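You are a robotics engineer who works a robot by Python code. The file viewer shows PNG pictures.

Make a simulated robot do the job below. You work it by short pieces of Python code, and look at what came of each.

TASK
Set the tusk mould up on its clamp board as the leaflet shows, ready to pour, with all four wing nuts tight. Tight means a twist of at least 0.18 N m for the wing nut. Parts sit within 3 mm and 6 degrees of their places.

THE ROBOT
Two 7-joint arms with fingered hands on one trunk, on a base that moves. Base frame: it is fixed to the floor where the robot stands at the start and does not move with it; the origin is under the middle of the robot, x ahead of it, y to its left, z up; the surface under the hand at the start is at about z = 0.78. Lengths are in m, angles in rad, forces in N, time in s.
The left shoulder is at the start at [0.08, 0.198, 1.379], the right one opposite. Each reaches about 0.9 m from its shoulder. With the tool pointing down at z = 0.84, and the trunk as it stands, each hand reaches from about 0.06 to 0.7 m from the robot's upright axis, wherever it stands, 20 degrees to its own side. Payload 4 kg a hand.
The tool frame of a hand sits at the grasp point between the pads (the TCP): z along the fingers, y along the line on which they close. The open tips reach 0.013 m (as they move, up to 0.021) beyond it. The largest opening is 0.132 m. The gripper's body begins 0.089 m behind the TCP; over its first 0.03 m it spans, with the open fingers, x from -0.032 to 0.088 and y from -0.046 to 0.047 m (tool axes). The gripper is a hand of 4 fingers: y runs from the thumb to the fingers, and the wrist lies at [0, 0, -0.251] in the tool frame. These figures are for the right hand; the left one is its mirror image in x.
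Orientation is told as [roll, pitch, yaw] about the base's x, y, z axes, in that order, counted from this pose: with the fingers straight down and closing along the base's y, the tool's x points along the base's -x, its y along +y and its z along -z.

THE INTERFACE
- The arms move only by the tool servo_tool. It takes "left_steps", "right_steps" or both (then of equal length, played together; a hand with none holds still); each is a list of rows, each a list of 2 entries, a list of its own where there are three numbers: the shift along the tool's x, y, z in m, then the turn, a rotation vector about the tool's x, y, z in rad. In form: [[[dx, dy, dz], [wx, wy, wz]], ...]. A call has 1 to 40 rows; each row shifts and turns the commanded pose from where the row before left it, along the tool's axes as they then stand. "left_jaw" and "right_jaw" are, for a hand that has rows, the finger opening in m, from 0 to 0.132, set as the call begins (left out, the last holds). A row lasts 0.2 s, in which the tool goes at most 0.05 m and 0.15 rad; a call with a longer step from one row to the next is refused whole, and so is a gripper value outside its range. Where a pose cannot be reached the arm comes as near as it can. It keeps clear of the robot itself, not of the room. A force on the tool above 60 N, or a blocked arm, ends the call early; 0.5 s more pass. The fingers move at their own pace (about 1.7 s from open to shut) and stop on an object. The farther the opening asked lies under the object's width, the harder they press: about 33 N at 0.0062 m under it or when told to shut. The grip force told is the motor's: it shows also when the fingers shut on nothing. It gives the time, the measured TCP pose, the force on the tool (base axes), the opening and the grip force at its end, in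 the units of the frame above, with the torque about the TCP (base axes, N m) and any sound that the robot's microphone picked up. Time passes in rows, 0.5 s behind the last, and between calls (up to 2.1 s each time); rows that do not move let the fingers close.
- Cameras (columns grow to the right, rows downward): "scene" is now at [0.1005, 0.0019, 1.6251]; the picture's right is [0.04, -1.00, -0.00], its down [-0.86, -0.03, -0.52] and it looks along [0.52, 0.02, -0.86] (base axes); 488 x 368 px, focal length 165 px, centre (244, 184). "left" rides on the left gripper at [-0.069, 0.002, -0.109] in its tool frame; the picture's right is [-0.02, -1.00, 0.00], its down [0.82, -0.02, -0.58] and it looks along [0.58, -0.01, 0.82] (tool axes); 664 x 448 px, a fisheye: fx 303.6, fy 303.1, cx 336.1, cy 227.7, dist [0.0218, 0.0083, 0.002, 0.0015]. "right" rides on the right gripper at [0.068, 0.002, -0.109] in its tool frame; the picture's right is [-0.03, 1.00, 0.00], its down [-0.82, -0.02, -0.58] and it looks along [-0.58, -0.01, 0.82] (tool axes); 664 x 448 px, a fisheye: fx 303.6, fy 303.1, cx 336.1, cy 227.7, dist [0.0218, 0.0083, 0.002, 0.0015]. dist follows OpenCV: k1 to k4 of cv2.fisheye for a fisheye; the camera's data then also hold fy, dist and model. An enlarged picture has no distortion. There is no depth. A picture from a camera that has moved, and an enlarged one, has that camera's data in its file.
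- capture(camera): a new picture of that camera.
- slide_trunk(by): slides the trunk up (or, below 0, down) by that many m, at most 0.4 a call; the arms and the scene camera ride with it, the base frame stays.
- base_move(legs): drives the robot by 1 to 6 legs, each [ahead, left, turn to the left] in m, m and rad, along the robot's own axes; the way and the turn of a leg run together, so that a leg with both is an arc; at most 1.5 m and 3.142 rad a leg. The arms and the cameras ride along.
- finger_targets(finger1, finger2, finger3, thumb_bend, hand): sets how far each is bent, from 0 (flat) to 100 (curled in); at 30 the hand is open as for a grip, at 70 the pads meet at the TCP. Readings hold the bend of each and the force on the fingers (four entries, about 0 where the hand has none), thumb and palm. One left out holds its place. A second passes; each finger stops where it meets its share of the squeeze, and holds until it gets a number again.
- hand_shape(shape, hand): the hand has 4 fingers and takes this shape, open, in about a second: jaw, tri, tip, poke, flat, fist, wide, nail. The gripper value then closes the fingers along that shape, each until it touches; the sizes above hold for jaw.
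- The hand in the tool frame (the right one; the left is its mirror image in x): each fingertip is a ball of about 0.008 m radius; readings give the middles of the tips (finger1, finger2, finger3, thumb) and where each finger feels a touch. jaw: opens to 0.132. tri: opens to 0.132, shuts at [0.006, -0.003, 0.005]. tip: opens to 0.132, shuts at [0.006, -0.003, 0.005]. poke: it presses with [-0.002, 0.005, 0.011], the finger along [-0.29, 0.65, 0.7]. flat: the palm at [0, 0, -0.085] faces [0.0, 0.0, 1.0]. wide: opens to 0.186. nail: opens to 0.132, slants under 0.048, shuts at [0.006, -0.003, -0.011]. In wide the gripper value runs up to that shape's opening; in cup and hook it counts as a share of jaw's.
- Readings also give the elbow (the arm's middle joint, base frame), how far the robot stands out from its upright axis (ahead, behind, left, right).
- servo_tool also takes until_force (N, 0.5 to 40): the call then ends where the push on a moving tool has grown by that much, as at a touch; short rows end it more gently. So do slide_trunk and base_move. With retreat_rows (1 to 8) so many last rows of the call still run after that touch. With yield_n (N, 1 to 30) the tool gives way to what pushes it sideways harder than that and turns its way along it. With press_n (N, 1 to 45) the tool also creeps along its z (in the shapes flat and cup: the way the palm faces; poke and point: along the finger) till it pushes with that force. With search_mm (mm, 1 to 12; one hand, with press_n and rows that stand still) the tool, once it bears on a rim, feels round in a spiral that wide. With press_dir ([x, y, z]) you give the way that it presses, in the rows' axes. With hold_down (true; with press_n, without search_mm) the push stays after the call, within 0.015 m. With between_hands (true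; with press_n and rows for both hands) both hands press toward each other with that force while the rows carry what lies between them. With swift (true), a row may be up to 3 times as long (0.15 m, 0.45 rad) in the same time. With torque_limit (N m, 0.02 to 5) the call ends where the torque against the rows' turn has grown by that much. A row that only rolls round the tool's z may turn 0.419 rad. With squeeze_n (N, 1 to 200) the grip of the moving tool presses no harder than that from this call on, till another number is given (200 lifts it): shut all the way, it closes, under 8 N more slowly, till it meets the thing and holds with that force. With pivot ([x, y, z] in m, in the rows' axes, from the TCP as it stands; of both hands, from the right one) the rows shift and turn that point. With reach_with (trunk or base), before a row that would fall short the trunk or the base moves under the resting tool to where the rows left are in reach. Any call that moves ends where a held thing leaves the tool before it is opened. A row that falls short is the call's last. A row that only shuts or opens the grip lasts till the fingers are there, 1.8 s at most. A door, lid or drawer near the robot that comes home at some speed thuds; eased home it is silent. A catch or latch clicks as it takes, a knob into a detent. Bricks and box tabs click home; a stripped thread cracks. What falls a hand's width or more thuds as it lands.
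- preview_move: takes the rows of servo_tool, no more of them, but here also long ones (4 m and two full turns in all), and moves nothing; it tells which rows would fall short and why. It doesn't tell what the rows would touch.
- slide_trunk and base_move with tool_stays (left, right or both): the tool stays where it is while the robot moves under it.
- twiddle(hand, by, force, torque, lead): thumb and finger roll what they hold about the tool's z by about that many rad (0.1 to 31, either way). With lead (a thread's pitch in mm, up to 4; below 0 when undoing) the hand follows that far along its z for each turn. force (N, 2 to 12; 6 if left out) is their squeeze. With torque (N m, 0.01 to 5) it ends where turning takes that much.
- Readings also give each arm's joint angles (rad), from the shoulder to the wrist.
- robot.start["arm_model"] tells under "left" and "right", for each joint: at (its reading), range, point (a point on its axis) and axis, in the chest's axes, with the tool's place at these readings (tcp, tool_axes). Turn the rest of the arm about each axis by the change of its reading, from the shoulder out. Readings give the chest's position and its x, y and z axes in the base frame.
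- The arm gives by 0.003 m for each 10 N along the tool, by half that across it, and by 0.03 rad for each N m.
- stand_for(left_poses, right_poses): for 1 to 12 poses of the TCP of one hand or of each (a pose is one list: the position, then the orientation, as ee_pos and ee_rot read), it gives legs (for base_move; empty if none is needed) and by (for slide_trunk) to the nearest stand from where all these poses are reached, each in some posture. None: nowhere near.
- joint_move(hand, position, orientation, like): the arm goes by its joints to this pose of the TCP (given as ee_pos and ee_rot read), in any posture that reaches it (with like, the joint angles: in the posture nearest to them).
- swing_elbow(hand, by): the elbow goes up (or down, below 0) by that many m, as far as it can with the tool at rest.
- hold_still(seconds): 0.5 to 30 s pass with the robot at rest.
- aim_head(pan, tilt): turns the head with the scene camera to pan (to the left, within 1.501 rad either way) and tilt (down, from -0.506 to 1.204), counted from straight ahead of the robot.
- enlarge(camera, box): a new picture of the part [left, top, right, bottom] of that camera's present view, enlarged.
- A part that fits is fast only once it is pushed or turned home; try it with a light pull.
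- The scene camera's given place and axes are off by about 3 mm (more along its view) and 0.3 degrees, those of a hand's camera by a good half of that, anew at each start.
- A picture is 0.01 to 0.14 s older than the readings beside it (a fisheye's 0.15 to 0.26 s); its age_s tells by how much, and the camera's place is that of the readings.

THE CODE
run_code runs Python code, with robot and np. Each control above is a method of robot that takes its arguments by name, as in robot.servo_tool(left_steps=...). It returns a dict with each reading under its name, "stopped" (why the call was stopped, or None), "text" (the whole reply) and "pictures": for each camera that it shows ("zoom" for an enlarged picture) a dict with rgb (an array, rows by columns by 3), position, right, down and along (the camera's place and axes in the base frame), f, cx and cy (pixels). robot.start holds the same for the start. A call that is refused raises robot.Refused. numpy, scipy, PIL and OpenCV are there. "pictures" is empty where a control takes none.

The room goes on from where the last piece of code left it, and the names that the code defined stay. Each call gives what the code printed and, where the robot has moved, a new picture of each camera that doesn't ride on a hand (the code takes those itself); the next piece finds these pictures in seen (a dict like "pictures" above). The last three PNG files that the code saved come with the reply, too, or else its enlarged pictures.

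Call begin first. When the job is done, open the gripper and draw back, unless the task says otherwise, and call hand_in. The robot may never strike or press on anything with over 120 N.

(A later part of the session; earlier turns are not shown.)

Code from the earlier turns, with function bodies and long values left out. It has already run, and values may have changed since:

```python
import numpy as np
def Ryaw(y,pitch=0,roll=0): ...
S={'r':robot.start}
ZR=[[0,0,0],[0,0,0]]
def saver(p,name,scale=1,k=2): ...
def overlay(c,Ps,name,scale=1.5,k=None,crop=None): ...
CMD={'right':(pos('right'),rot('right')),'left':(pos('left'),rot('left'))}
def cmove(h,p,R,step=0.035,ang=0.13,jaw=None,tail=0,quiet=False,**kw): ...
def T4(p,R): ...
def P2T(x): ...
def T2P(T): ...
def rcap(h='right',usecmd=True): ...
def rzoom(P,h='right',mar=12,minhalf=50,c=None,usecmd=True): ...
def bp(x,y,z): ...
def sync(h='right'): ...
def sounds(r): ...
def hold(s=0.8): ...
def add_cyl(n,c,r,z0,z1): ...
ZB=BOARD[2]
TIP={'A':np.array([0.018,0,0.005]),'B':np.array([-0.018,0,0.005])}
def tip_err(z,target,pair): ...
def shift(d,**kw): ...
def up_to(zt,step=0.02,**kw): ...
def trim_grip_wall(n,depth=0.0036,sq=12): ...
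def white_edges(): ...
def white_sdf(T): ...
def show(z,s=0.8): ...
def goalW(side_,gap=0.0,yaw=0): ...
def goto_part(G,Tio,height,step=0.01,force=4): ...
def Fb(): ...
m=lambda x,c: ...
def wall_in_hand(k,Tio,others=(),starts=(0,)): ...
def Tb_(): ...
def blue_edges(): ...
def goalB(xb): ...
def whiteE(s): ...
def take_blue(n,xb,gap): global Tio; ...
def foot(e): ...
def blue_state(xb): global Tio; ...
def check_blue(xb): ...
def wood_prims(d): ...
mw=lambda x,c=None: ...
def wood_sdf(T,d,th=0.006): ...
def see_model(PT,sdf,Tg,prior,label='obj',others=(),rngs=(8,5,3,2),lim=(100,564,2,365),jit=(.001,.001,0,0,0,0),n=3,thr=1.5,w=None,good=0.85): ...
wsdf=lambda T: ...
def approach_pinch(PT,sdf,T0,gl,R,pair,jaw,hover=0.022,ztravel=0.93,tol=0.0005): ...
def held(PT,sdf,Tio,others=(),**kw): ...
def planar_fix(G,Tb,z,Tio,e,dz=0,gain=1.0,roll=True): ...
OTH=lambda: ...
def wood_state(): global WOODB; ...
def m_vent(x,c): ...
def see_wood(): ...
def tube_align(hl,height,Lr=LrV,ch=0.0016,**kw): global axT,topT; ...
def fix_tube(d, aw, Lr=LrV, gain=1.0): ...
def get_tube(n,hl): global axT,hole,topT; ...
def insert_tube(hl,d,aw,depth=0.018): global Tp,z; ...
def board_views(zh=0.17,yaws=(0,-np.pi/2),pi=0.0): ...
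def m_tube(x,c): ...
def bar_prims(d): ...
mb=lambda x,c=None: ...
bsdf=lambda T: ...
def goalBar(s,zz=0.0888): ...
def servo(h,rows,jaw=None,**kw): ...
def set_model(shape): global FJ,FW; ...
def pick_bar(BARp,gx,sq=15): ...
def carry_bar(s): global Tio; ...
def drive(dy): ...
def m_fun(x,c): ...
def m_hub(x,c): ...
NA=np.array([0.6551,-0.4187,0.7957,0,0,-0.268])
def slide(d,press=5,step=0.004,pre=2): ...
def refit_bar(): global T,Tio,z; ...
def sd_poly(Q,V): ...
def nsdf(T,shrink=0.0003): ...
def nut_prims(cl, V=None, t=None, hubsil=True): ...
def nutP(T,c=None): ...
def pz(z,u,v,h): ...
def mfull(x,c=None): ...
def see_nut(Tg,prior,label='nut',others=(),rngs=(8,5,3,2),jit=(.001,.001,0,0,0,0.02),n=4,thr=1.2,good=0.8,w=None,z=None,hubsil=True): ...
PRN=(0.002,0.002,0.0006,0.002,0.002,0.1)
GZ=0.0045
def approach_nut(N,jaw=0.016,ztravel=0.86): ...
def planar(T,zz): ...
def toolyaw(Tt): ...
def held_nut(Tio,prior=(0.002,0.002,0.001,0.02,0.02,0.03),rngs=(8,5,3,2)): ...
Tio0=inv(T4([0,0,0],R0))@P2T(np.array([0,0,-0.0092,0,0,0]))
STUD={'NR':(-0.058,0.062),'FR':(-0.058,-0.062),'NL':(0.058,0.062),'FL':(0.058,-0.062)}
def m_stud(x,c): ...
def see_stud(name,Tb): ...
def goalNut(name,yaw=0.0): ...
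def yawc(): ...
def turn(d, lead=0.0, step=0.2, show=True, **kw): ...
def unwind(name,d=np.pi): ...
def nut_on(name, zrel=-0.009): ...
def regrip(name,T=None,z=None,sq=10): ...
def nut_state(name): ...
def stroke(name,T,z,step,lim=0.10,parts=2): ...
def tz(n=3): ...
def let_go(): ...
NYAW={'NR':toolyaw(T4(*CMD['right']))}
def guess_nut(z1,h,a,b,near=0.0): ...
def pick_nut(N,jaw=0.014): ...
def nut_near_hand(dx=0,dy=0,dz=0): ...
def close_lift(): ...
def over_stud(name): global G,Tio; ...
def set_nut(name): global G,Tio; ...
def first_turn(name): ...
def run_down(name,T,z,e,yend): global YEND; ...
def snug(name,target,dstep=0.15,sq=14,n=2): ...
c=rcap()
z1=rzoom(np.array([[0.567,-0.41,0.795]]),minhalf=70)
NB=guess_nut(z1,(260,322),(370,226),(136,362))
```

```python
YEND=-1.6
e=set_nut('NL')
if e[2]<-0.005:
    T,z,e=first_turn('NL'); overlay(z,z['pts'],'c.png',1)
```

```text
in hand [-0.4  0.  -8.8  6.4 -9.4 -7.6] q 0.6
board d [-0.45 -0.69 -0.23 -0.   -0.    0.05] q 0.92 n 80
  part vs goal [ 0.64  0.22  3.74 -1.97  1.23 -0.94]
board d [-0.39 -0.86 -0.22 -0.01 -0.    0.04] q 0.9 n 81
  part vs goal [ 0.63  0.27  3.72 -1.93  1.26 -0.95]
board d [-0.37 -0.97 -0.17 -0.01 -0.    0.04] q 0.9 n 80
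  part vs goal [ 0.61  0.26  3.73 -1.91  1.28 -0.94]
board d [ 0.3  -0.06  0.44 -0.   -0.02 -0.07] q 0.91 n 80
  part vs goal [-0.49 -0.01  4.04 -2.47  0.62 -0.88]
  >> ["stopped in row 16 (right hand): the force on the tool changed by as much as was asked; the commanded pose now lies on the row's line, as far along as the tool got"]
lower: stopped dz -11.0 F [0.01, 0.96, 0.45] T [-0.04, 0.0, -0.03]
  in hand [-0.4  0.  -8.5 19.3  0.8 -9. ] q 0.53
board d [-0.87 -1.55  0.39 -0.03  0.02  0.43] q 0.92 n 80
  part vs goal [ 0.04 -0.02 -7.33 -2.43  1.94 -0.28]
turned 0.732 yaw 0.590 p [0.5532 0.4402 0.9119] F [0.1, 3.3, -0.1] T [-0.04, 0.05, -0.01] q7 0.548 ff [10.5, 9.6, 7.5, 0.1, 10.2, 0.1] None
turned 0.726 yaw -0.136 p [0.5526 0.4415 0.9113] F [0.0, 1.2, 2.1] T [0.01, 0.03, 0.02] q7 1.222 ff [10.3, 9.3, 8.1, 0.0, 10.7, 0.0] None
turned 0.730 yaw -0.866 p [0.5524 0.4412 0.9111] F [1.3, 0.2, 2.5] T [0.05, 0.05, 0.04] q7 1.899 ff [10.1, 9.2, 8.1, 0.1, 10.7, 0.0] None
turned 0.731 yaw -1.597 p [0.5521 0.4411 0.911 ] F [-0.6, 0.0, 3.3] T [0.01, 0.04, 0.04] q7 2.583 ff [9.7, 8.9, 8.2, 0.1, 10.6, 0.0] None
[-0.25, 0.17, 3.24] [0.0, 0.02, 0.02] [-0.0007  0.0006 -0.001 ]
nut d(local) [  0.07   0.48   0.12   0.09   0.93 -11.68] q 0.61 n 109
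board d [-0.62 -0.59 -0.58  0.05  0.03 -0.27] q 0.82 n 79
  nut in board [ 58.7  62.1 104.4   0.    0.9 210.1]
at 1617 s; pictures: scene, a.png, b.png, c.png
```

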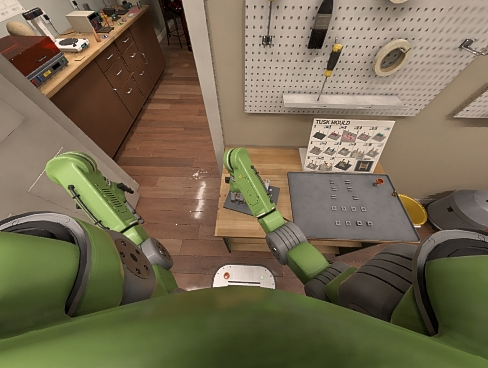

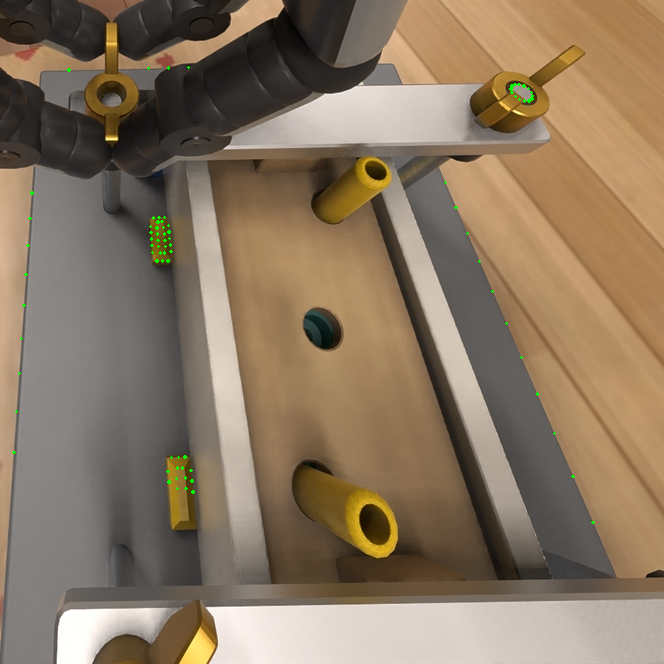

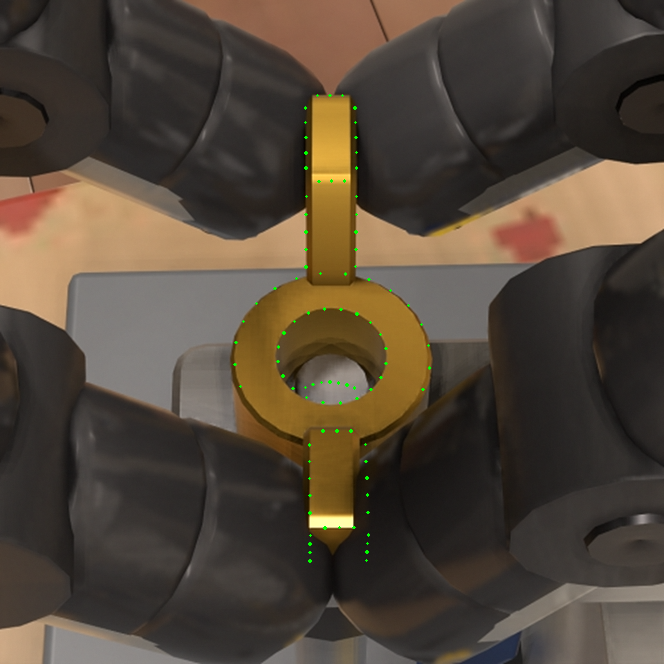

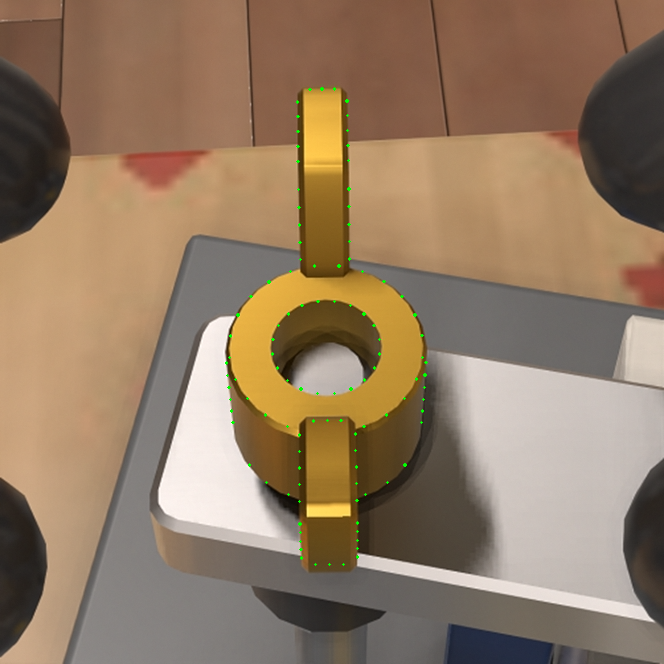

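```python
ok=run_down('NL',T,z,e,-1.6)
t=snug('NL',0.11)
saver(rcap(),'a.png',1.3)
```

```text
nut d(local) [ 0.05  0.5   0.03  1.55  1.08 -1.51] q 0.59 n 116
  regrip: off [-0.5  0.2  0.5] -0.002 F [0.15, 0.09, -0.1] T [-0.03, -0.02, 0.01] ff [8.3, 7.5, 7.6, 0.0, 8.2, 0.0] w 0.0024
turned 3.137 yaw -1.603 p [0.554  0.4413 0.9096] F [1.1, -3.2, -0.2] T [0.03, -0.03, 0.04] q7 2.601 ff [8.7, 7.9, 7.3, 0.1, 9.3, 0.0] None
nut d(local) [ 1.02  0.59  0.28  0.05  0.18 14.15] q 0.6 n 116
board d [-0.52  0.65 -0.32 -0.02 -0.01  0.26] q 0.86 n 76
  nut in board [ 58.4  62.1 103.8   0.1   0.2 235.9]
  regrip: off [ 0.  -0.1  0.8] 0.014 F [0.33, 0.26, -0.04] T [0.0, -0.03, 0.03] ff [8.2, 9.1, 8.5, 0.0, 9.1, 0.0] w 0.0003
turned 3.147 yaw -1.604 p [0.5543 0.4414 0.9066] F [-0.8, -3.6, 1.5] T [-0.02, 0.02, 0.04] q7 2.601 ff [8.1, 10.2, 9.7, 0.0, 9.3, 0.0] None
nut d(local) [  0.01   0.05   1.92   0.61   1.08 -19.57] q 0.59 n 116
board d [ 0.03 -0.32 -0.08 -0.06 -0.03  0.08] q 0.88 n 78
  nut in board [ 58.3  62.1 103.4   0.7   1.1 193.8]
nut d(local) [-0.37  0.85 -0.31  1.32  1.01 -4.89] q 0.55 n 116
  regrip: off [-0.8 -0.6  0.2] -0.005 F [3.14, 0.84, 0.09] T [0.0, -0.03, -0.03] ff [7.3, 7.7, 9.0, 0.1, 9.0, 0.1] w 0.0005
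turned 3.135 yaw -1.611 p [0.5528 0.4407 0.9084] F [-2.7, -5.8, 1.9] T [-0.03, 0.04, 0.02] q7 2.58 ff [8.0, 8.5, 9.2, 0.0, 10.2, 0.1] None
nut d(local) [ 0.68  0.03  0.5  -0.32  0.86 -4.83] q 0.65 n 109
board d [-0.03  0.17  0.07 -0.02 -0.   -0.31] q 0.89 n 79
  nut in board [ 58.5  62.1 102.7  -0.3   0.9 205.9]
nut d(local) [ 0.37 -0.11 -0.93  0.23  1.04 -3.74] q 0.65 n 109
  regrip: off [-0.3 -0.7 -0.4] -0.004 F [-0.06, -0.07, 0.01] T [0.02, 0.0, -0.03] ff [8.1, 9.1, 9.4, 0.0, 7.9, 0.1] w 0.001
turned 3.144 yaw -1.612 p [0.5539 0.4419 0.907 ] F [-1.4, -5.9, 1.3] T [-0.01, 0.03, 0.01] q7 2.592 ff [7.6, 10.6, 10.0, 0.0, 8.7, 0.1] None
nut d(local) [-0.12  0.84 -0.15  1.63  1.    1.94] q 0.64 n 116
board d [-0.99 -0.62 -0.35  0.08  0.02 -0.24] q 0.9 n 78
  nut in board [ 58.5  62.  102.1   1.6   1.  221.1]
  regrip: off [-0.2 -0.1  0.4] 0.002 F [0.93, 0.03, 0.0] T [0.02, 0.0, -0.07] ff [10.8, 9.5, 10.7, 0.0, 10.4, 0.0] w 0.0001
turned 3.142 yaw -1.603 p [0.5523 0.441  0.9059] F [0.4, -2.1, 0.2] T [-0.08, 0.02, 0.02] q7 2.59 ff [10.2, 10.7, 9.6, 0.0, 10.4, 0.0] None
nut d(local) [ 0.62 -0.03  0.54 -0.17  0.42 31.3 ] q 0.53 n 116
board d [-0.01  0.16  0.12 -0.    0.02 -0.14] q 0.88 n 76
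  nut in board [ 58.4  62.1 101.5  -0.2   0.4 250.1]
nut d(local) [ 0.15  0.27 -0.1   0.68  0.43  1.89] q 0.65 n 116
  regrip: off [0.2 0.2 0.4] 0.002 F [2.64, 0.52, 0.31] T [0.0, -0.01, -0.04] ff [10.1, 8.0, 10.3, 0.1, 10.8, 0.0] w 0.0
turned 0.789 yaw 0.781 p [0.5541 0.4404 0.9075] F [3.0, -2.8, 1.6] T [-0.05, 0.03, 0.05] q7 0.321 ff [9.5, 8.8, 10.1, 0.0, 11.6, 0.0] None
turned 0.788 yaw -0.007 p [0.5541 0.4401 0.9074] F [-0.9, -1.8, 1.6] T [-0.01, 0.05, 0.05] q7 1.058 ff [9.7, 9.0, 10.0, 0.0, 11.5, 0.0] None
turned 0.797 yaw -0.804 p [0.5526 0.4423 0.9071] F [-0.4, -2.4, 0.7] T [0.01, 0.03, 0.04] q7 1.815 ff [9.6, 9.1, 9.6, 0.0, 11.2, 0.1] None
turned 0.792 yaw -1.596 p [0.5523 0.4426 0.9068] F [0.4, -3.5, 2.3] T [-0.01, 0.0, 0.03] q7 2.578 ff [10.3, 9.9, 9.3, 0.0, 10.7, 0.0] None
nut d(local) [ 0.8   0.68  0.51  0.65  0.83 25.53] q 0.59 n 116
board d [-0.76  0.44 -0.11  0.05 -0.02 -0.3 ] q 0.89 n 76
  nut in board [ 58.4  62.  101.1   0.6   0.9 244.2]
nut d(local) [1.07 0.72 0.1  0.88 0.92 0.72] q 0.59 n 116
  regrip: off [-0.   0.1  0.6] 0.001 F [1.97, 0.3, -0.09] T [-0.03, -0.01, -0.02] ff [9.5, 7.8, 9.4, 0.0, 9.5, 0.0] w 0.0
turned 0.790 yaw 0.778 p [0.5539 0.4421 0.9058] F [2.9, -0.7, 2.2] T [-0.03, -0.01, 0.03] q7 0.33 ff [9.9, 8.3, 9.2, 0.1, 11.6, 0.0] None
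turned 0.794 yaw -0.016 p [0.5539 0.442  0.9056] F [2.6, -3.5, 3.2] T [0.0, -0.01, 0.01] q7 1.08 ff [9.8, 7.8, 8.9, 0.1, 11.9, 0.0] None
turned 0.789 yaw -0.805 p [0.5538 0.4416 0.9055] F [1.2, -3.4, 0.4] T [-0.06, 0.0, 0.02] q7 1.826 ff [10.1, 8.2, 8.5, 0.1, 11.2, 0.0] None
turned 0.797 yaw -1.602 p [0.5532 0.4431 0.9049] F [-0.1, -3.0, 0.4] T [-0.08, 0.01, 0.07] q7 2.587 ff [10.7, 8.4, 8.0, 0.0, 10.8, 0.0] None
nut d(local) [ 0.25 -0.    0.59  0.38 -0.01 41.65] q 0.53 n 116
board d [-0.04 -0.04 -0.05 -0.02 -0.03 -0.02] q 0.89 n 75
  nut in board [ 58.3  62.  100.4   0.4   0.  262.2]
nut d(local) [ 0.18 -0.07 -0.53  0.18  0.91 -3.1 ] q 0.63 n 109
  regrip: off [-0.3 -0.  -0. ] -0.003 F [0.25, 0.35, -0.13] T [-0.02, 0.03, 0.0] ff [9.1, 8.6, 8.4, 0.1, 9.2, 0.0] w 0.0013
turned 0.800 yaw 0.789 p [0.5535 0.4422 0.9041] F [0.5, 0.3, 2.4] T [0.0, -0.02, 0.08] q7 0.307 ff [8.2, 10.2, 7.9, 0.1, 10.1, 0.1] None
  >> ['stopped in row 7 (right hand): the torque grew by the amount asked; the commanded pose is now the measured one']
turned 0.466 yaw 0.323 p [0.5536 0.4422 0.9042] F [0.2, 0.0, 0.1] T [0.02, -0.03, 0.08] q7 0.749 ff [8.3, 9.3, 8.3, 0.1, 9.0, 0.1] stopped in row 7 (right hand): the torque grew by the amount asked; the commanded pose is now the measured one
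start [-0.003  0.033  0.093]
0.15 [-0.015  0.023  0.217] [1.  0.5 0.1] [10.8, 14.8, 10.2, 0.1, 15.2, 0.0] 0.0016
at 1726 s; pictures: scene, a.png
```

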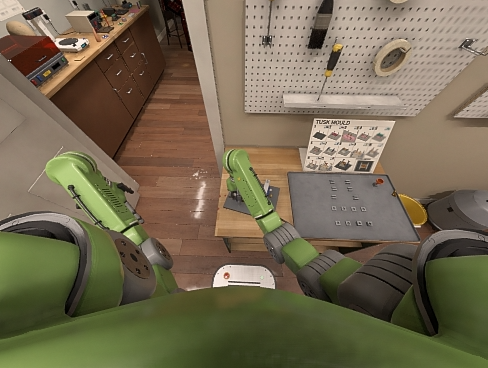

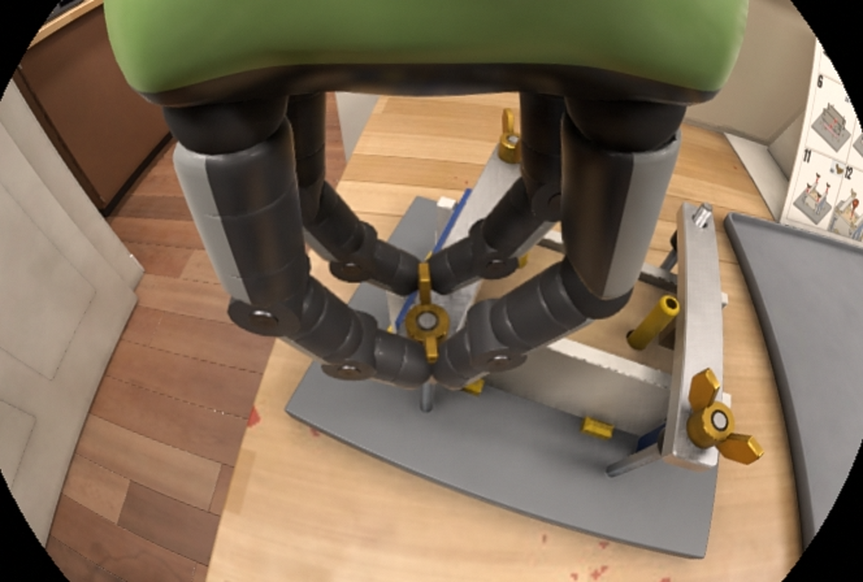

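```python
def nut_yaw():
    Tn,z=held_nut(Tio0@T4([0,0,0.0004],np.eye(3)),prior=(0.002,0.002,0.002,0.005,0.005,0.2),rngs=(16,10,5,3,2)); return T2P(z['tool']@Tn)[5],z
def tighten(name,target=0.31,sq=20,dstep=0.04):
    servo('right',[ZR],jaw=0.0,squeeze_n=sq); tot=0; t,f=tz(4); print('start',np.round(t,3),'yaw %.3f'%nut_yaw()[0])
    while t[2]<target:
        r,dy=turn(dstep,lead=0.00125,step=0.02,show=False); tot+=dy; t,f=tz(4)
        y,z=nut_yaw(); print('%.2f'%tot,np.round(t,3),np.round(f,1),S['r']['right_finger forces'],S['r']['right_grip_width'],'nut yaw %.3f'%y)
        if tot>1.6: raise Exception('does not tighten')
    overlay(z,z['pts'],'a.png',1); return t
t=tighten('NL',0.30)
```

```text
in hand [-0.9 -0.2 -6.3  2.   5.1 48.4] q 0.54
start [0.01  0.02  0.208] yaw 0.223
  in hand [-0.9 -0.3 -6.2  2.7  1.9 48.8] q 0.56
0.04 [0.032 0.005 0.217] [ 0.1  0.  -0.2] [15.6, 20.4, 15.2, 0.1, 20.6, 0.1] 0.0016 nut yaw 0.184
  in hand [-0.8 -0.3 -6.4  2.6  2.6 48.3] q 0.54
0.08 [0.01  0.03  0.238] [0.3 0.3 0.1] [15.8, 20.3, 15.1, 0.0, 20.8, 0.1] 0.0016 nut yaw 0.145
  in hand [-0.8 -0.2 -6.3  2.3  2.1 50.9] q 0.6
0.12 [ 0.005 -0.002  0.248] [2.8 0.7 0.2] [15.4, 20.9, 14.9, 0.0, 21.1, 0.0] 0.0018 nut yaw 0.110
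  in hand [-0.8 -0.2 -6.4  1.5  3.6 46.5] q 0.54
0.16 [0.003 0.02  0.232] [ 0.3  0.1 -0.1] [15.5, 20.4, 14.6, 0.0, 21.1, 0.0] 0.0015 nut yaw 0.060
  in hand [-1.  -0.2 -6.2  4.   5.5 48.4] q 0.56
0.20 [0.008 0.015 0.262] [2.7 1.  0. ] [15.5, 20.9, 14.3, 0.0, 21.2, 0.0] 0.0014 nut yaw 0.020
  in hand [-0.8 -0.2 -6.6  2.9  2.8 49.4] q 0.53
0.24 [0.01  0.02  0.248] [ 0.7  0.3 -0.2] [15.5, 20.6, 14.5, 0.1, 21.6, 0.0] 0.0014 nut yaw -0.019
  in hand [-0.9 -0.2 -6.3  4.7  3.7 50.7] q 0.54
0.27 [ 0.    -0.008  0.278] [ 2.6  0.8 -0.1] [15.5, 21.1, 14.4, 0.1, 21.5, 0.0] 0.0014 nut yaw -0.050
  in hand [-0.6 -0.1 -6.3  5.7  2.7 52.9] q 0.54
0.31 [ 0.023 -0.02   0.272] [ 2.7  0.6 -0. ] [15.1, 21.6, 14.3, 0.0, 21.6, 0.0] 0.0018 nut yaw -0.088
  in hand [-0.6 -0.1 -6.5  3.2  3.9 68.5] q 0.49
0.36 [0.015 0.01  0.288] [0.  0.2 0. ] [14.9, 21.2, 14.4, 0.0, 21.4, 0.1] 0.002 nut yaw -0.119
  in hand [-0.8 -0.1 -6.5  3.   5.1 67.2] q 0.52
0.40 [-0.002 -0.002  0.31 ] [-0.2  0.   0.1] [14.7, 21.5, 14.4, 0.0, 21.6, 0.0] 0.002 nut yaw -0.161
at 1756 s; pictures: scene, a.png
```

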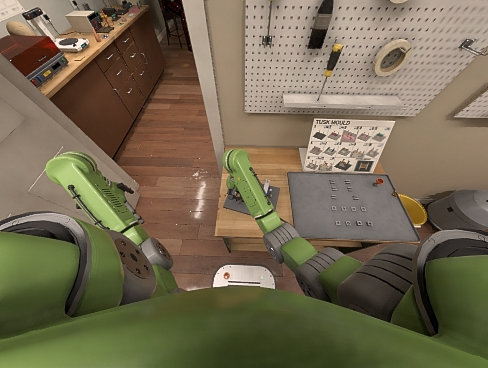

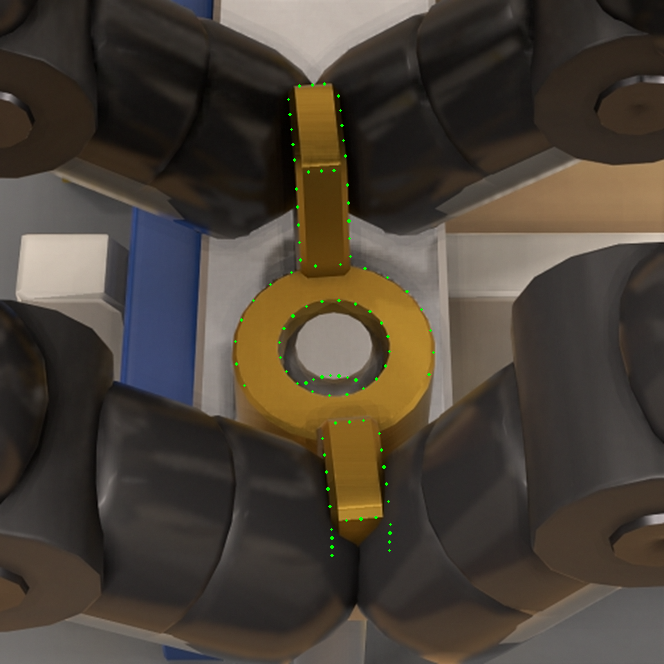

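```python
TORQ={'NL':t[2]}
servo('right',[ZR],jaw=0.03); hold(0.5); sync(); T,z,e=nut_state('NL'); NYAW['NL']=T2P(T)[5]; up_to(0.95,step=0.012)
def goto_nut(name,lo=0.0):
    y=(NYAW[name]-lo)%np.pi+lo; R=Ryaw(y); g=bp(*STUD[name],0.1003+GZ); p=g-R@TIP['M']
    up_to(0.95); cmove('right',[p[0],p[1],0.95],R,jaw=0.03,quiet=True); cmove('right',p+[0,0,0.022],R,step=0.012,quiet=True); hold(0.6)
    T,z,q=see_nut(P2T(np.r_[g-[0,0,GZ],0,0,y]),(0.002,0.002,0.001,0.002,0.002,0.2),rngs=(14,8,5,3,2),jit=(.0007,.0007,.0003,0,0,0.04),n=6,good=0.6)
    assert q>0.4
    d=tip_err(z,(T@np.r_[0,0,GZ,1])[:3],'M'); r=shift(d,step=0.005,until_force=3,quiet=True); assert not r['stopped']; hold(0.6); S['yaw']=y
    T,z,e=nut_state(name); regrip(name,T,z,sq=14); return T
T=goto_nut('FL')
t=tighten('FL',0.30,dstep=0.08); TORQ['FL']=t[2]
```

```text
nut d(local) [-0.56 -0.13  1.79  0.31 -0.17 87.07] q 0.59 n 116
board d [-0.49  0.   -0.85  0.01  0.01 -0.17] q 0.73 n 106
  nut in board [   58.     62.1   101.1     0.3    -0.2 -1472. ]
nut d(local) [-0.2  -0.   -0.11  0.24  0.01 61.35] q 0.65 n 116
nut d(local) [-0.24  0.02 -0.72  0.6   0.41 54.85] q 0.6 n 116
board d [-0.3   0.05 -0.73  0.01 -0.01  0.11] q 0.8 n 61
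  nut in board [   57.9   -62.1   100.9     0.6     0.4 -1047.3]
nut d(local) [-0.08 -0.3  -0.34 -0.03  0.88  1.98] q 0.68 n 109
  regrip: off [ 0.4 -0.1  0.2] 0.002 F [-0.18, 0.28, -0.49] T [-0.03, 0.01, 0.06] ff [12.0, 13.2, 12.1, 0.0, 13.0, 0.0] w 0.0
  in hand [-0.1 -0.1 -7.9  1.3  6.5 -1.6] q 0.49
start [-0.015  0.017  0.093] yaw 0.273
  in hand [-0.  -0.  -8.2  1.7  5.  13.4] q 0.43
0.07 [ 0.012 -0.002  0.23 ] [-1.   0.2 -0.1] [15.4, 21.4, 16.1, 0.0, 20.6, 0.0] 0.0 nut yaw 0.215
  in hand [-0.4  0.  -7.9  1.5  4.7 13. ] q 0.45
0.16 [ 0.025 -0.007  0.24 ] [-1.2  0.2  0. ] [15.0, 22.0, 15.9, 0.1, 20.8, 0.0] 0.0 nut yaw 0.132
  in hand [-0.2  0.1 -8.2 -1.   3.7 12.3] q 0.51
0.23 [ 0.023 -0.01   0.26 ] [-1.5  0.3 -0.6] [14.2, 22.7, 16.0, 0.0, 20.4, 0.0] 0.0 nut yaw 0.057
  in hand [-0.2  0.1 -8.2  0.6  3.7 12.6] q 0.47
0.31 [0.022 0.013 0.283] [-1.3  0.3 -0.5] [14.7, 22.8, 15.4, 0.0, 21.8, 0.0] 0.0 nut yaw -0.024
  in hand [-0.2  0.1 -8.2 -1.1  2.6 11.5] q 0.49
0.40 [ 0.012 -0.002  0.29 ] [-1.4 -0.4 -0.4] [13.8, 23.1, 15.6, 0.0, 21.6, 0.1] 0.0 nut yaw -0.109
  in hand [-0.4  0.1 -8.  -0.5  5.  13.2] q 0.53
0.47 [ 0.    -0.008  0.315] [-1.3  0.4 -0.5] [13.7, 23.8, 15.5, 0.1, 21.9, 0.0] 0.0 nut yaw -0.187
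at 1790 s; pictures: scene, a.png
```

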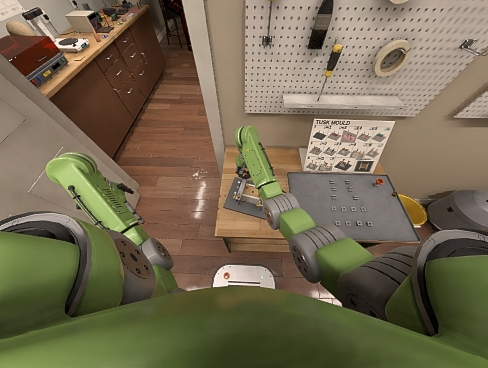

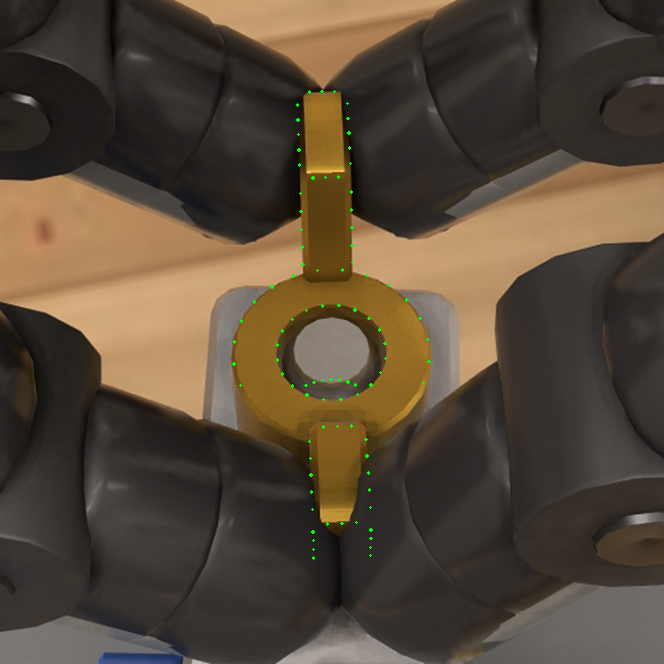

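```python
servo('right',[ZR],jaw=0.03); hold(0.5); sync(); T,z,e=nut_state('FL'); NYAW['FL']=T2P(T)[5]; up_to(0.96,step=0.012)
add_cyl('nutNL',bp(*STUD['NL'],0)[:2],0.008,ZB+0.089,ZB+0.101)
cmove('right',[0.58,0.05,0.97],Ryaw(0.0),jaw=0.05,quiet=True)
drive(0.04)
cmove('right',[0.65,-0.415,0.95],Ryaw(-0.268),quiet=True); cmove('right',[0.65,-0.415,0.85],Ryaw(-0.268),step=0.02,quiet=True); hold(0.8)
T,z,q=see_nut(P2T(np.array(NA)),PRN,rngs=(14,8,5,3,2),n=8); NA=T2P(T); NA[2:5]=[0.7957,0,0]; print(NA)
overlay(z,z['pts'],'a.png',1); saver(rcap(),'b.png',1.5)
```

```text
nut d(local) [-0.28  0.31 -0.98  1.27  0.93 36.77] q 0.56 n 109
board d [-0.42  0.43 -0.28  0.01 -0.01  0.12] q 0.95 n 73
  nut in board [   58.    -62.2   100.6     1.3     0.9 -1494.2]
base [0.0915, 0.0369, 0.0] right [ 0.5792 -0.3098  0.9683] left [0.4216 0.4883 1.0095]
nut d(local) [ 0.3   0.18  0.08 -0.92 -0.26 -4.54] q 0.37 n 113
[ 0.6554 -0.4186  0.7957  0.      0.     -0.2725]
at 1805 s; pictures: scene, a.png, b.png
```

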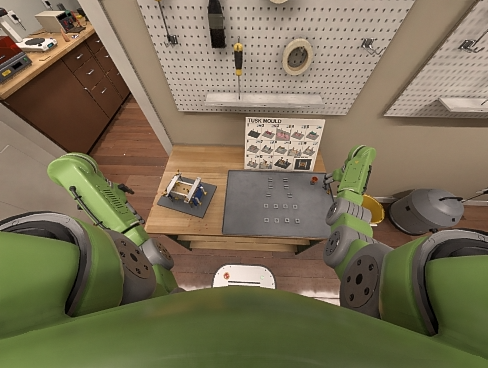

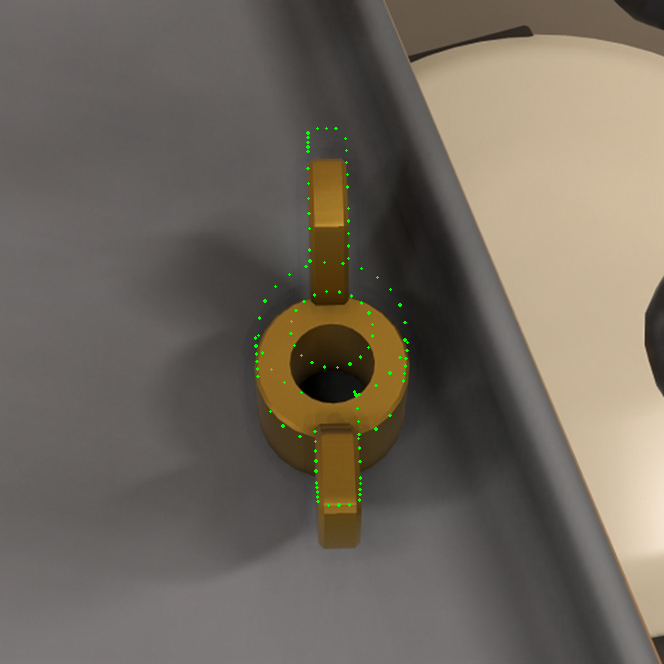

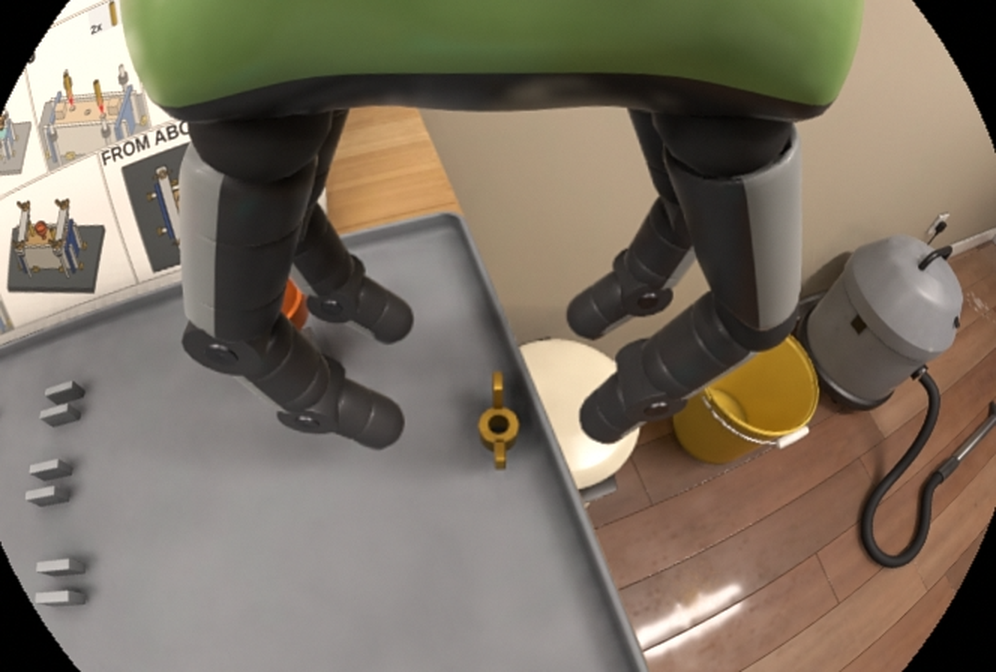

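```python
NA=guess_nut(z,(332,363),(328,160),(338,508))
GZ=0.0085
try:
    T,z=approach_nut(NA,jaw=0.013)
finally:
    GZ=0.0045
r=hold(0.5); print(r['right_mean force']); overlay(z,z['pts'],'a.png',1)
```

```text
nut d(local) [ 0.19  0.02 -0.28 -0.43  0.21  7.82] q 0.7 n 113
[ 0.6519 -0.4176  0.7957  0.      0.     -0.2724]
nut d(local) [ 0.4  -1.1   0.48  0.39 -0.22  1.32] q 0.69 n 97
  left [ -0.66  -1.13 -21.85] yaw -0.001
nut d(local) [-0.11  0.37 -0.19  0.32  0.56 -0.18] q 0.69 n 107
  left [ 0.4   0.75 -0.68] yaw -0.0
nut d(local) [ 0.1  -0.17 -0.27  0.21  0.38 -0.04] q 0.65 n 106
  left [ 0.14  0.29 -0.86] yaw 0.0
nut d(local) [ 0.41 -0.2   0.13  0.15 -0.38 -0.74] q 0.62 n 114
  left [ 0.12  0.1  -0.67] yaw 0.0
nut d(local) [ 0.21  0.65  0.4   0.33 -0.28  1.38] q 0.64 n 109
  left [ 0.06 -0.18 -0.93] yaw 0.001
[-0.87, -0.9, 4.6]
at 1814 s; pictures: scene, a.png
```

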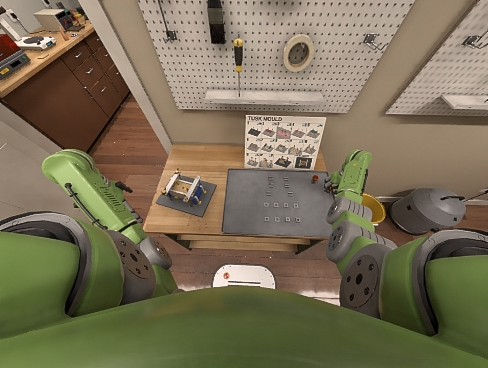

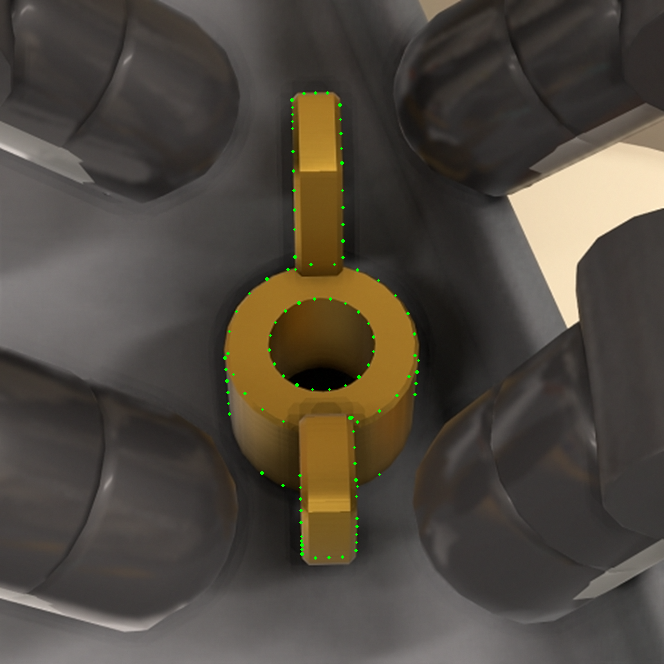

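```python
shift([0,0,0.0005],quiet=True)
r=servo('right',[ZR]*4,jaw=0.0,squeeze_n=4); r=hold(0.6); print(r['right_mean force'],r['right_finger forces'],r['right_grip_width'])
Tio,z=held_nut(Tio0@T4([0,0,-0.0045],np.eye(3))); i1=overlay(z,z['pts'],None,1)
r=shift([-0.003,0.012,0.0005],step=0.002,until_force=5,quiet=True); r=hold(0.6); print(r['right_mean force'],r['right_finger forces'])
Tio,z=held_nut(Tio); i1.save('a.png'); overlay(z,z['pts'],'b.png',1)
```

```text
[-0.05, -0.48, -0.07] [4.0, 3.2, 3.1, 0.0, 4.1, 0.0] 0.0001
  in hand [  0.5   0.7 -12.5   8.8 -25.5   9.2] q 0.35
[0.1, -0.06, 0.0] [4.0, 3.2, 3.1, 0.0, 4.0, 0.0]
  in hand [  0.4   0.9 -12.3  -3.6 -27.9 -18. ] q 0.42
at 1819 s; pictures: scene, a.png, b.png
```

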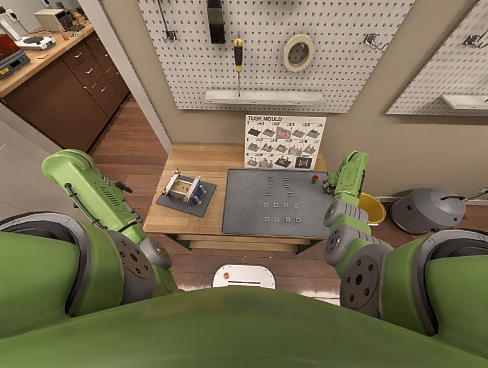

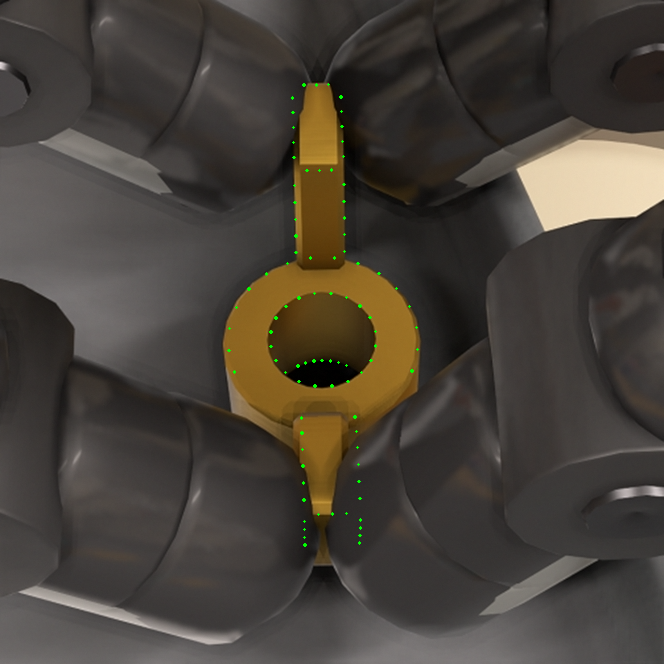

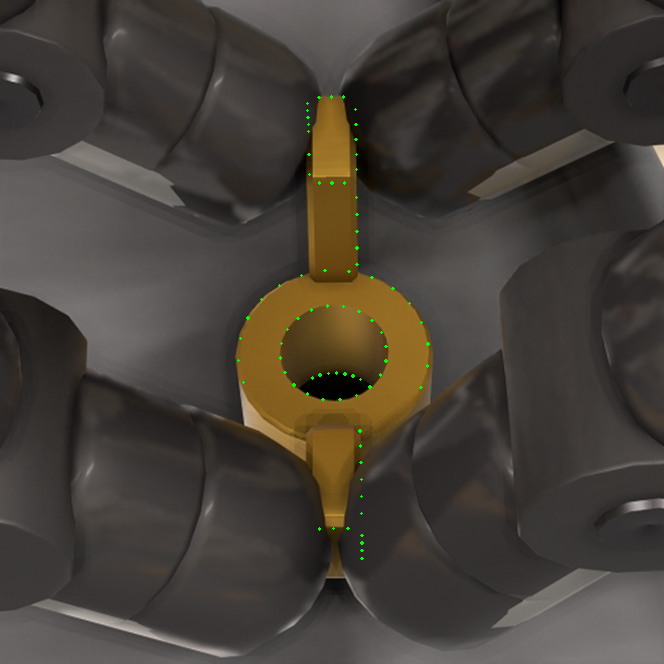

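```python
r=shift([-0.015,0.016,0.0],step=0.003,until_force=5,quiet=True); r=hold(0.5); print(r['right_mean force'])
Tio,z=held_nut(Tio); Tw=z['tool']@Tio; print(T2P(Tw))
dz=0.7957-T2P(Tw)[2]
if dz<-0.0003: shift([0,0,max(dz,-0.003)],until_force=2,quiet=True); hold(0.5)
servo('right',[ZR]*3,jaw=0.015); hold(0.6); sync()
N=T2P(Tw); N[2:5]=[0.7957,0,0]; N[5]=toolyaw(z['tool'])
T,z,q=see_nut(P2T(N),PRN,rngs=(12,8,5,3,2)); d=tip_err(z,(T@np.r_[0,0,GZ,1])[:3],'M'); print(d*1e3)
for it in range(4):
    if np.abs(d).max()<0.0005: break
    r=shift(d*(1 if it==0 else 0.75),quiet=True,until_force=3); r=hold(0.6); print(r['right_mean force']); T,z,d=nut_near_hand()
overlay(z,z['pts'],'b.png',1)
if np.abs(d).max()<0.0009: Tio=close_lift()
```

```text
[-0.12, 0.03, 0.05]
  in hand [  0.4   0.9 -12.2   1.4 -19.3 -24.5] q 0.46
[ 0.6348 -0.3895  0.7967  0.0031 -0.0223 -0.2961]
nut d(local) [ 0.08 -0.75  0.27 -0.01  0.39 -4.48] q 0.7 n 109
[ 0.836   0.8945 -3.0302]
[-0.07, 0.3, -0.17]
nut d(local) [-0.07 -0.63 -0.18  0.2   0.58 -4.87] q 0.69 n 109
world [-0.2203 -0.5935  0.1233] tool [ 0.053  -0.6307 -0.124 ]
[-0.23, 0.16, -0.08]
nut d(local) [-0.15 -0.33 -0.28  0.25  0.97 -4.73] q 0.69 n 109
world [-0.2198 -0.2813  0.0151] tool [ 0.1364 -0.3299 -0.0157]
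[-0.01, 0.16, -0.06] [8.9, 9.7, 9.7, 0.0, 8.8, 0.0] 0.0016
[0.12, -0.07, -0.42] [8.9, 9.6, 9.6, 0.0, 8.7, 0.1]
  in hand [ -0.1  -0.5  -8.9 -25.4   7.3   7.8] q 0.54
at 1831 s; pictures: scene, b.png, a.png
```

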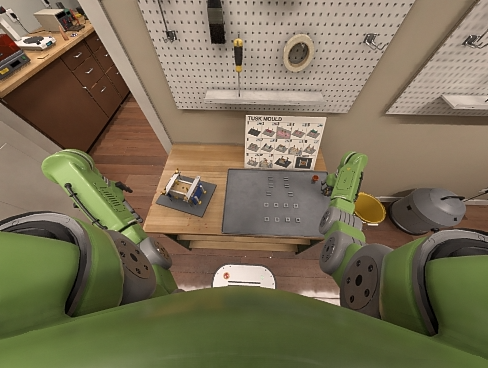

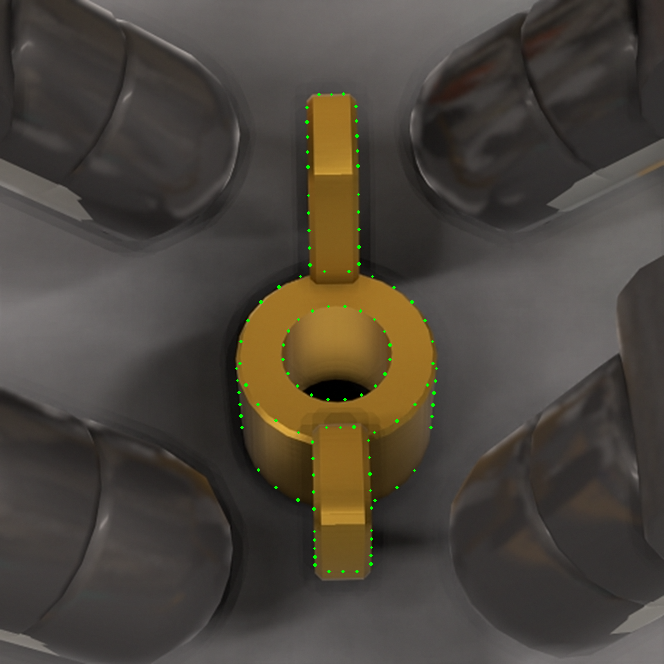

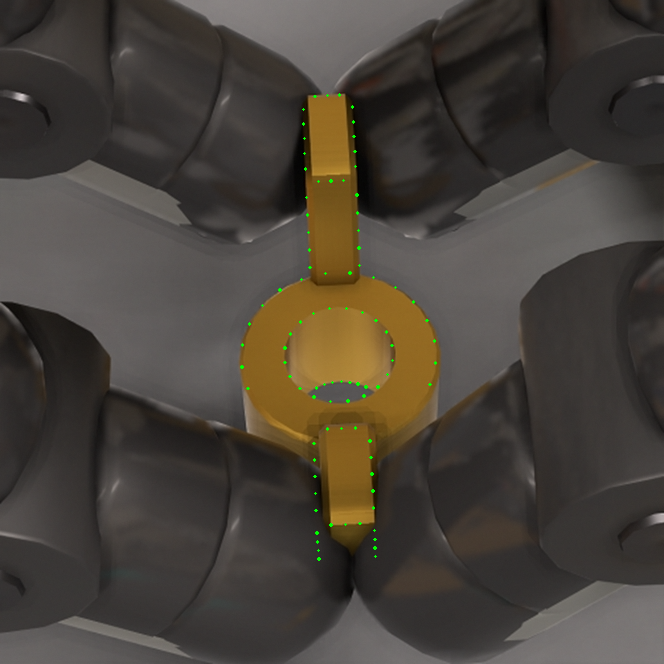

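```python
up_to(0.96,step=0.015); cmove('right',[0.56,-0.22,0.96],Ryaw(0.3),quiet=True)
drive(0.34); Tio,z=held_nut(Tio0)
over_stud('FR')
```

```text
base [0.0884, 0.3357, 0.003] right [0.5594 0.083  0.9593] left [0.4191 0.7906 1.0095]
  in hand [ -0.2  -0.5  -8.7 -16.3   6.8  20.9] q 0.55
board d [ 0.11  1.25  0.32  0.02  0.04 -0.07] q 0.75 n 145
stud [-57.9  -62.04 101.2 ] 0.0031298884869319725 0.5
  in hand [ -0.2  -0.7  -8.6 -20.    5.9  17.9] q 0.56
[-0.367, 0.326, 0.627, 0.92, 2.241, 2.381, -0.278]
at 1843 s; pictures: scene, a.png, b.png
```

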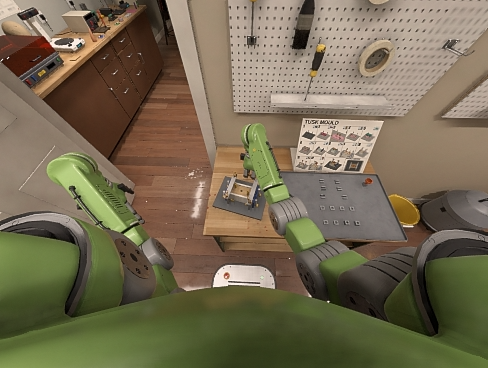

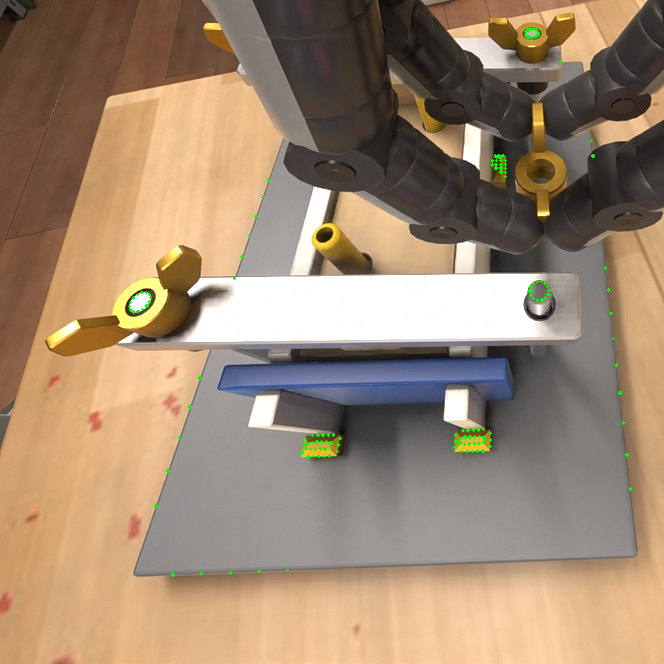

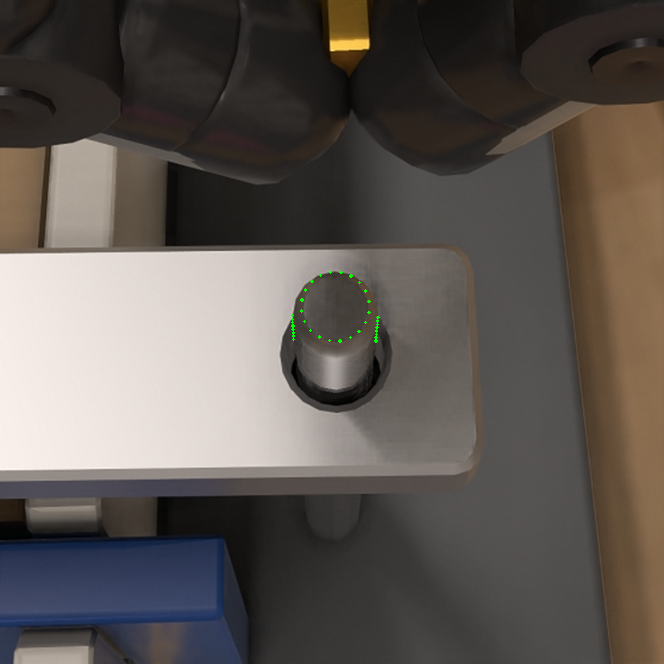

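```python
YEND=-1.6
e=set_nut('FR')
if e[2]<-0.005:
    T,z,e=first_turn('FR'); overlay(z,z['pts'],'c.png',1)
```

```text
in hand [ -0.2  -0.7  -8.7 -20.1   5.2  17.9] q 0.56
board d [ 0.09 -0.28 -0.74  0.01 -0.04  0.13] q 0.77 n 124
  part vs goal [-2.41 -0.73  3.99  3.32  4.02 -2.76]
board d [ 0.75  0.25 -0.61  0.06  0.   -0.19] q 0.8 n 129
  part vs goal [-0.2  -0.57  4.17 -0.56 -4.2  -1.9 ]
board d [-0.34 -1.04 -0.46 -0.01 -0.06  0.59] q 0.79 n 126
  part vs goal [ 0.41 -0.21  3.41 -3.45  4.36 -1.8 ]
  >> ["stopped in row 13 (right hand): the force on the tool changed by as much as was asked; the commanded pose now lies on the row's line, as far along as the tool got"]
lower: stopped dz -11.0 F [0.63, 0.72, -0.95] T [0.03, 0.01, -0.01]
  in hand [-0.4 -0.7 -8.2 -4.5  2.8 13.5] q 0.43
board d [-1.03 -0.02 -0.27  0.03 -0.02  0.12] q 0.79 n 121
  part vs goal [-0.26 -0.21 -7.09 -2.44  3.78 -2.23]
turned 0.734 yaw 0.588 p [0.6446 0.3    0.9097] F [1.1, 0.4, 3.4] T [0.01, -0.02, 0.06] q7 0.396 ff [8.5, 10.6, 10.2, 0.0, 9.0, 0.0] None
turned 0.724 yaw -0.136 p [0.6459 0.2996 0.9106] F [1.7, -1.1, 2.9] T [0.02, -0.01, 0.04] q7 1.093 ff [8.4, 10.8, 10.1, 0.0, 9.0, 0.0] None
turned 0.730 yaw -0.866 p [0.6462 0.2991 0.9105] F [2.5, -0.4, 2.1] T [0.01, -0.02, 0.05] q7 1.799 ff [8.9, 10.9, 9.2, 0.1, 8.3, 0.0] None
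turned 0.729 yaw -1.595 p [0.6447 0.2983 0.9107] F [4.8, -1.7, 3.3] T [-0.04, -0.03, 0.04] q7 2.512 ff [9.1, 11.5, 8.6, 0.0, 7.5, 0.0] None
[4.09, -1.79, 3.55] [0.03, -0.07, 0.04] [ 0.001  -0.0014 -0.0007]
nut d(local) [ 0.34  0.31  2.38  0.23  1.02 22.71] q 0.59 n 116
board d [-0.38  0.22  0.22  0.02 -0.02  0.25] q 0.7 n 166
  nut in board [-57.9 -62.  105.    0.2   1.  243.6]
at 1863 s; pictures: scene, a.png, b.png, c.png
```

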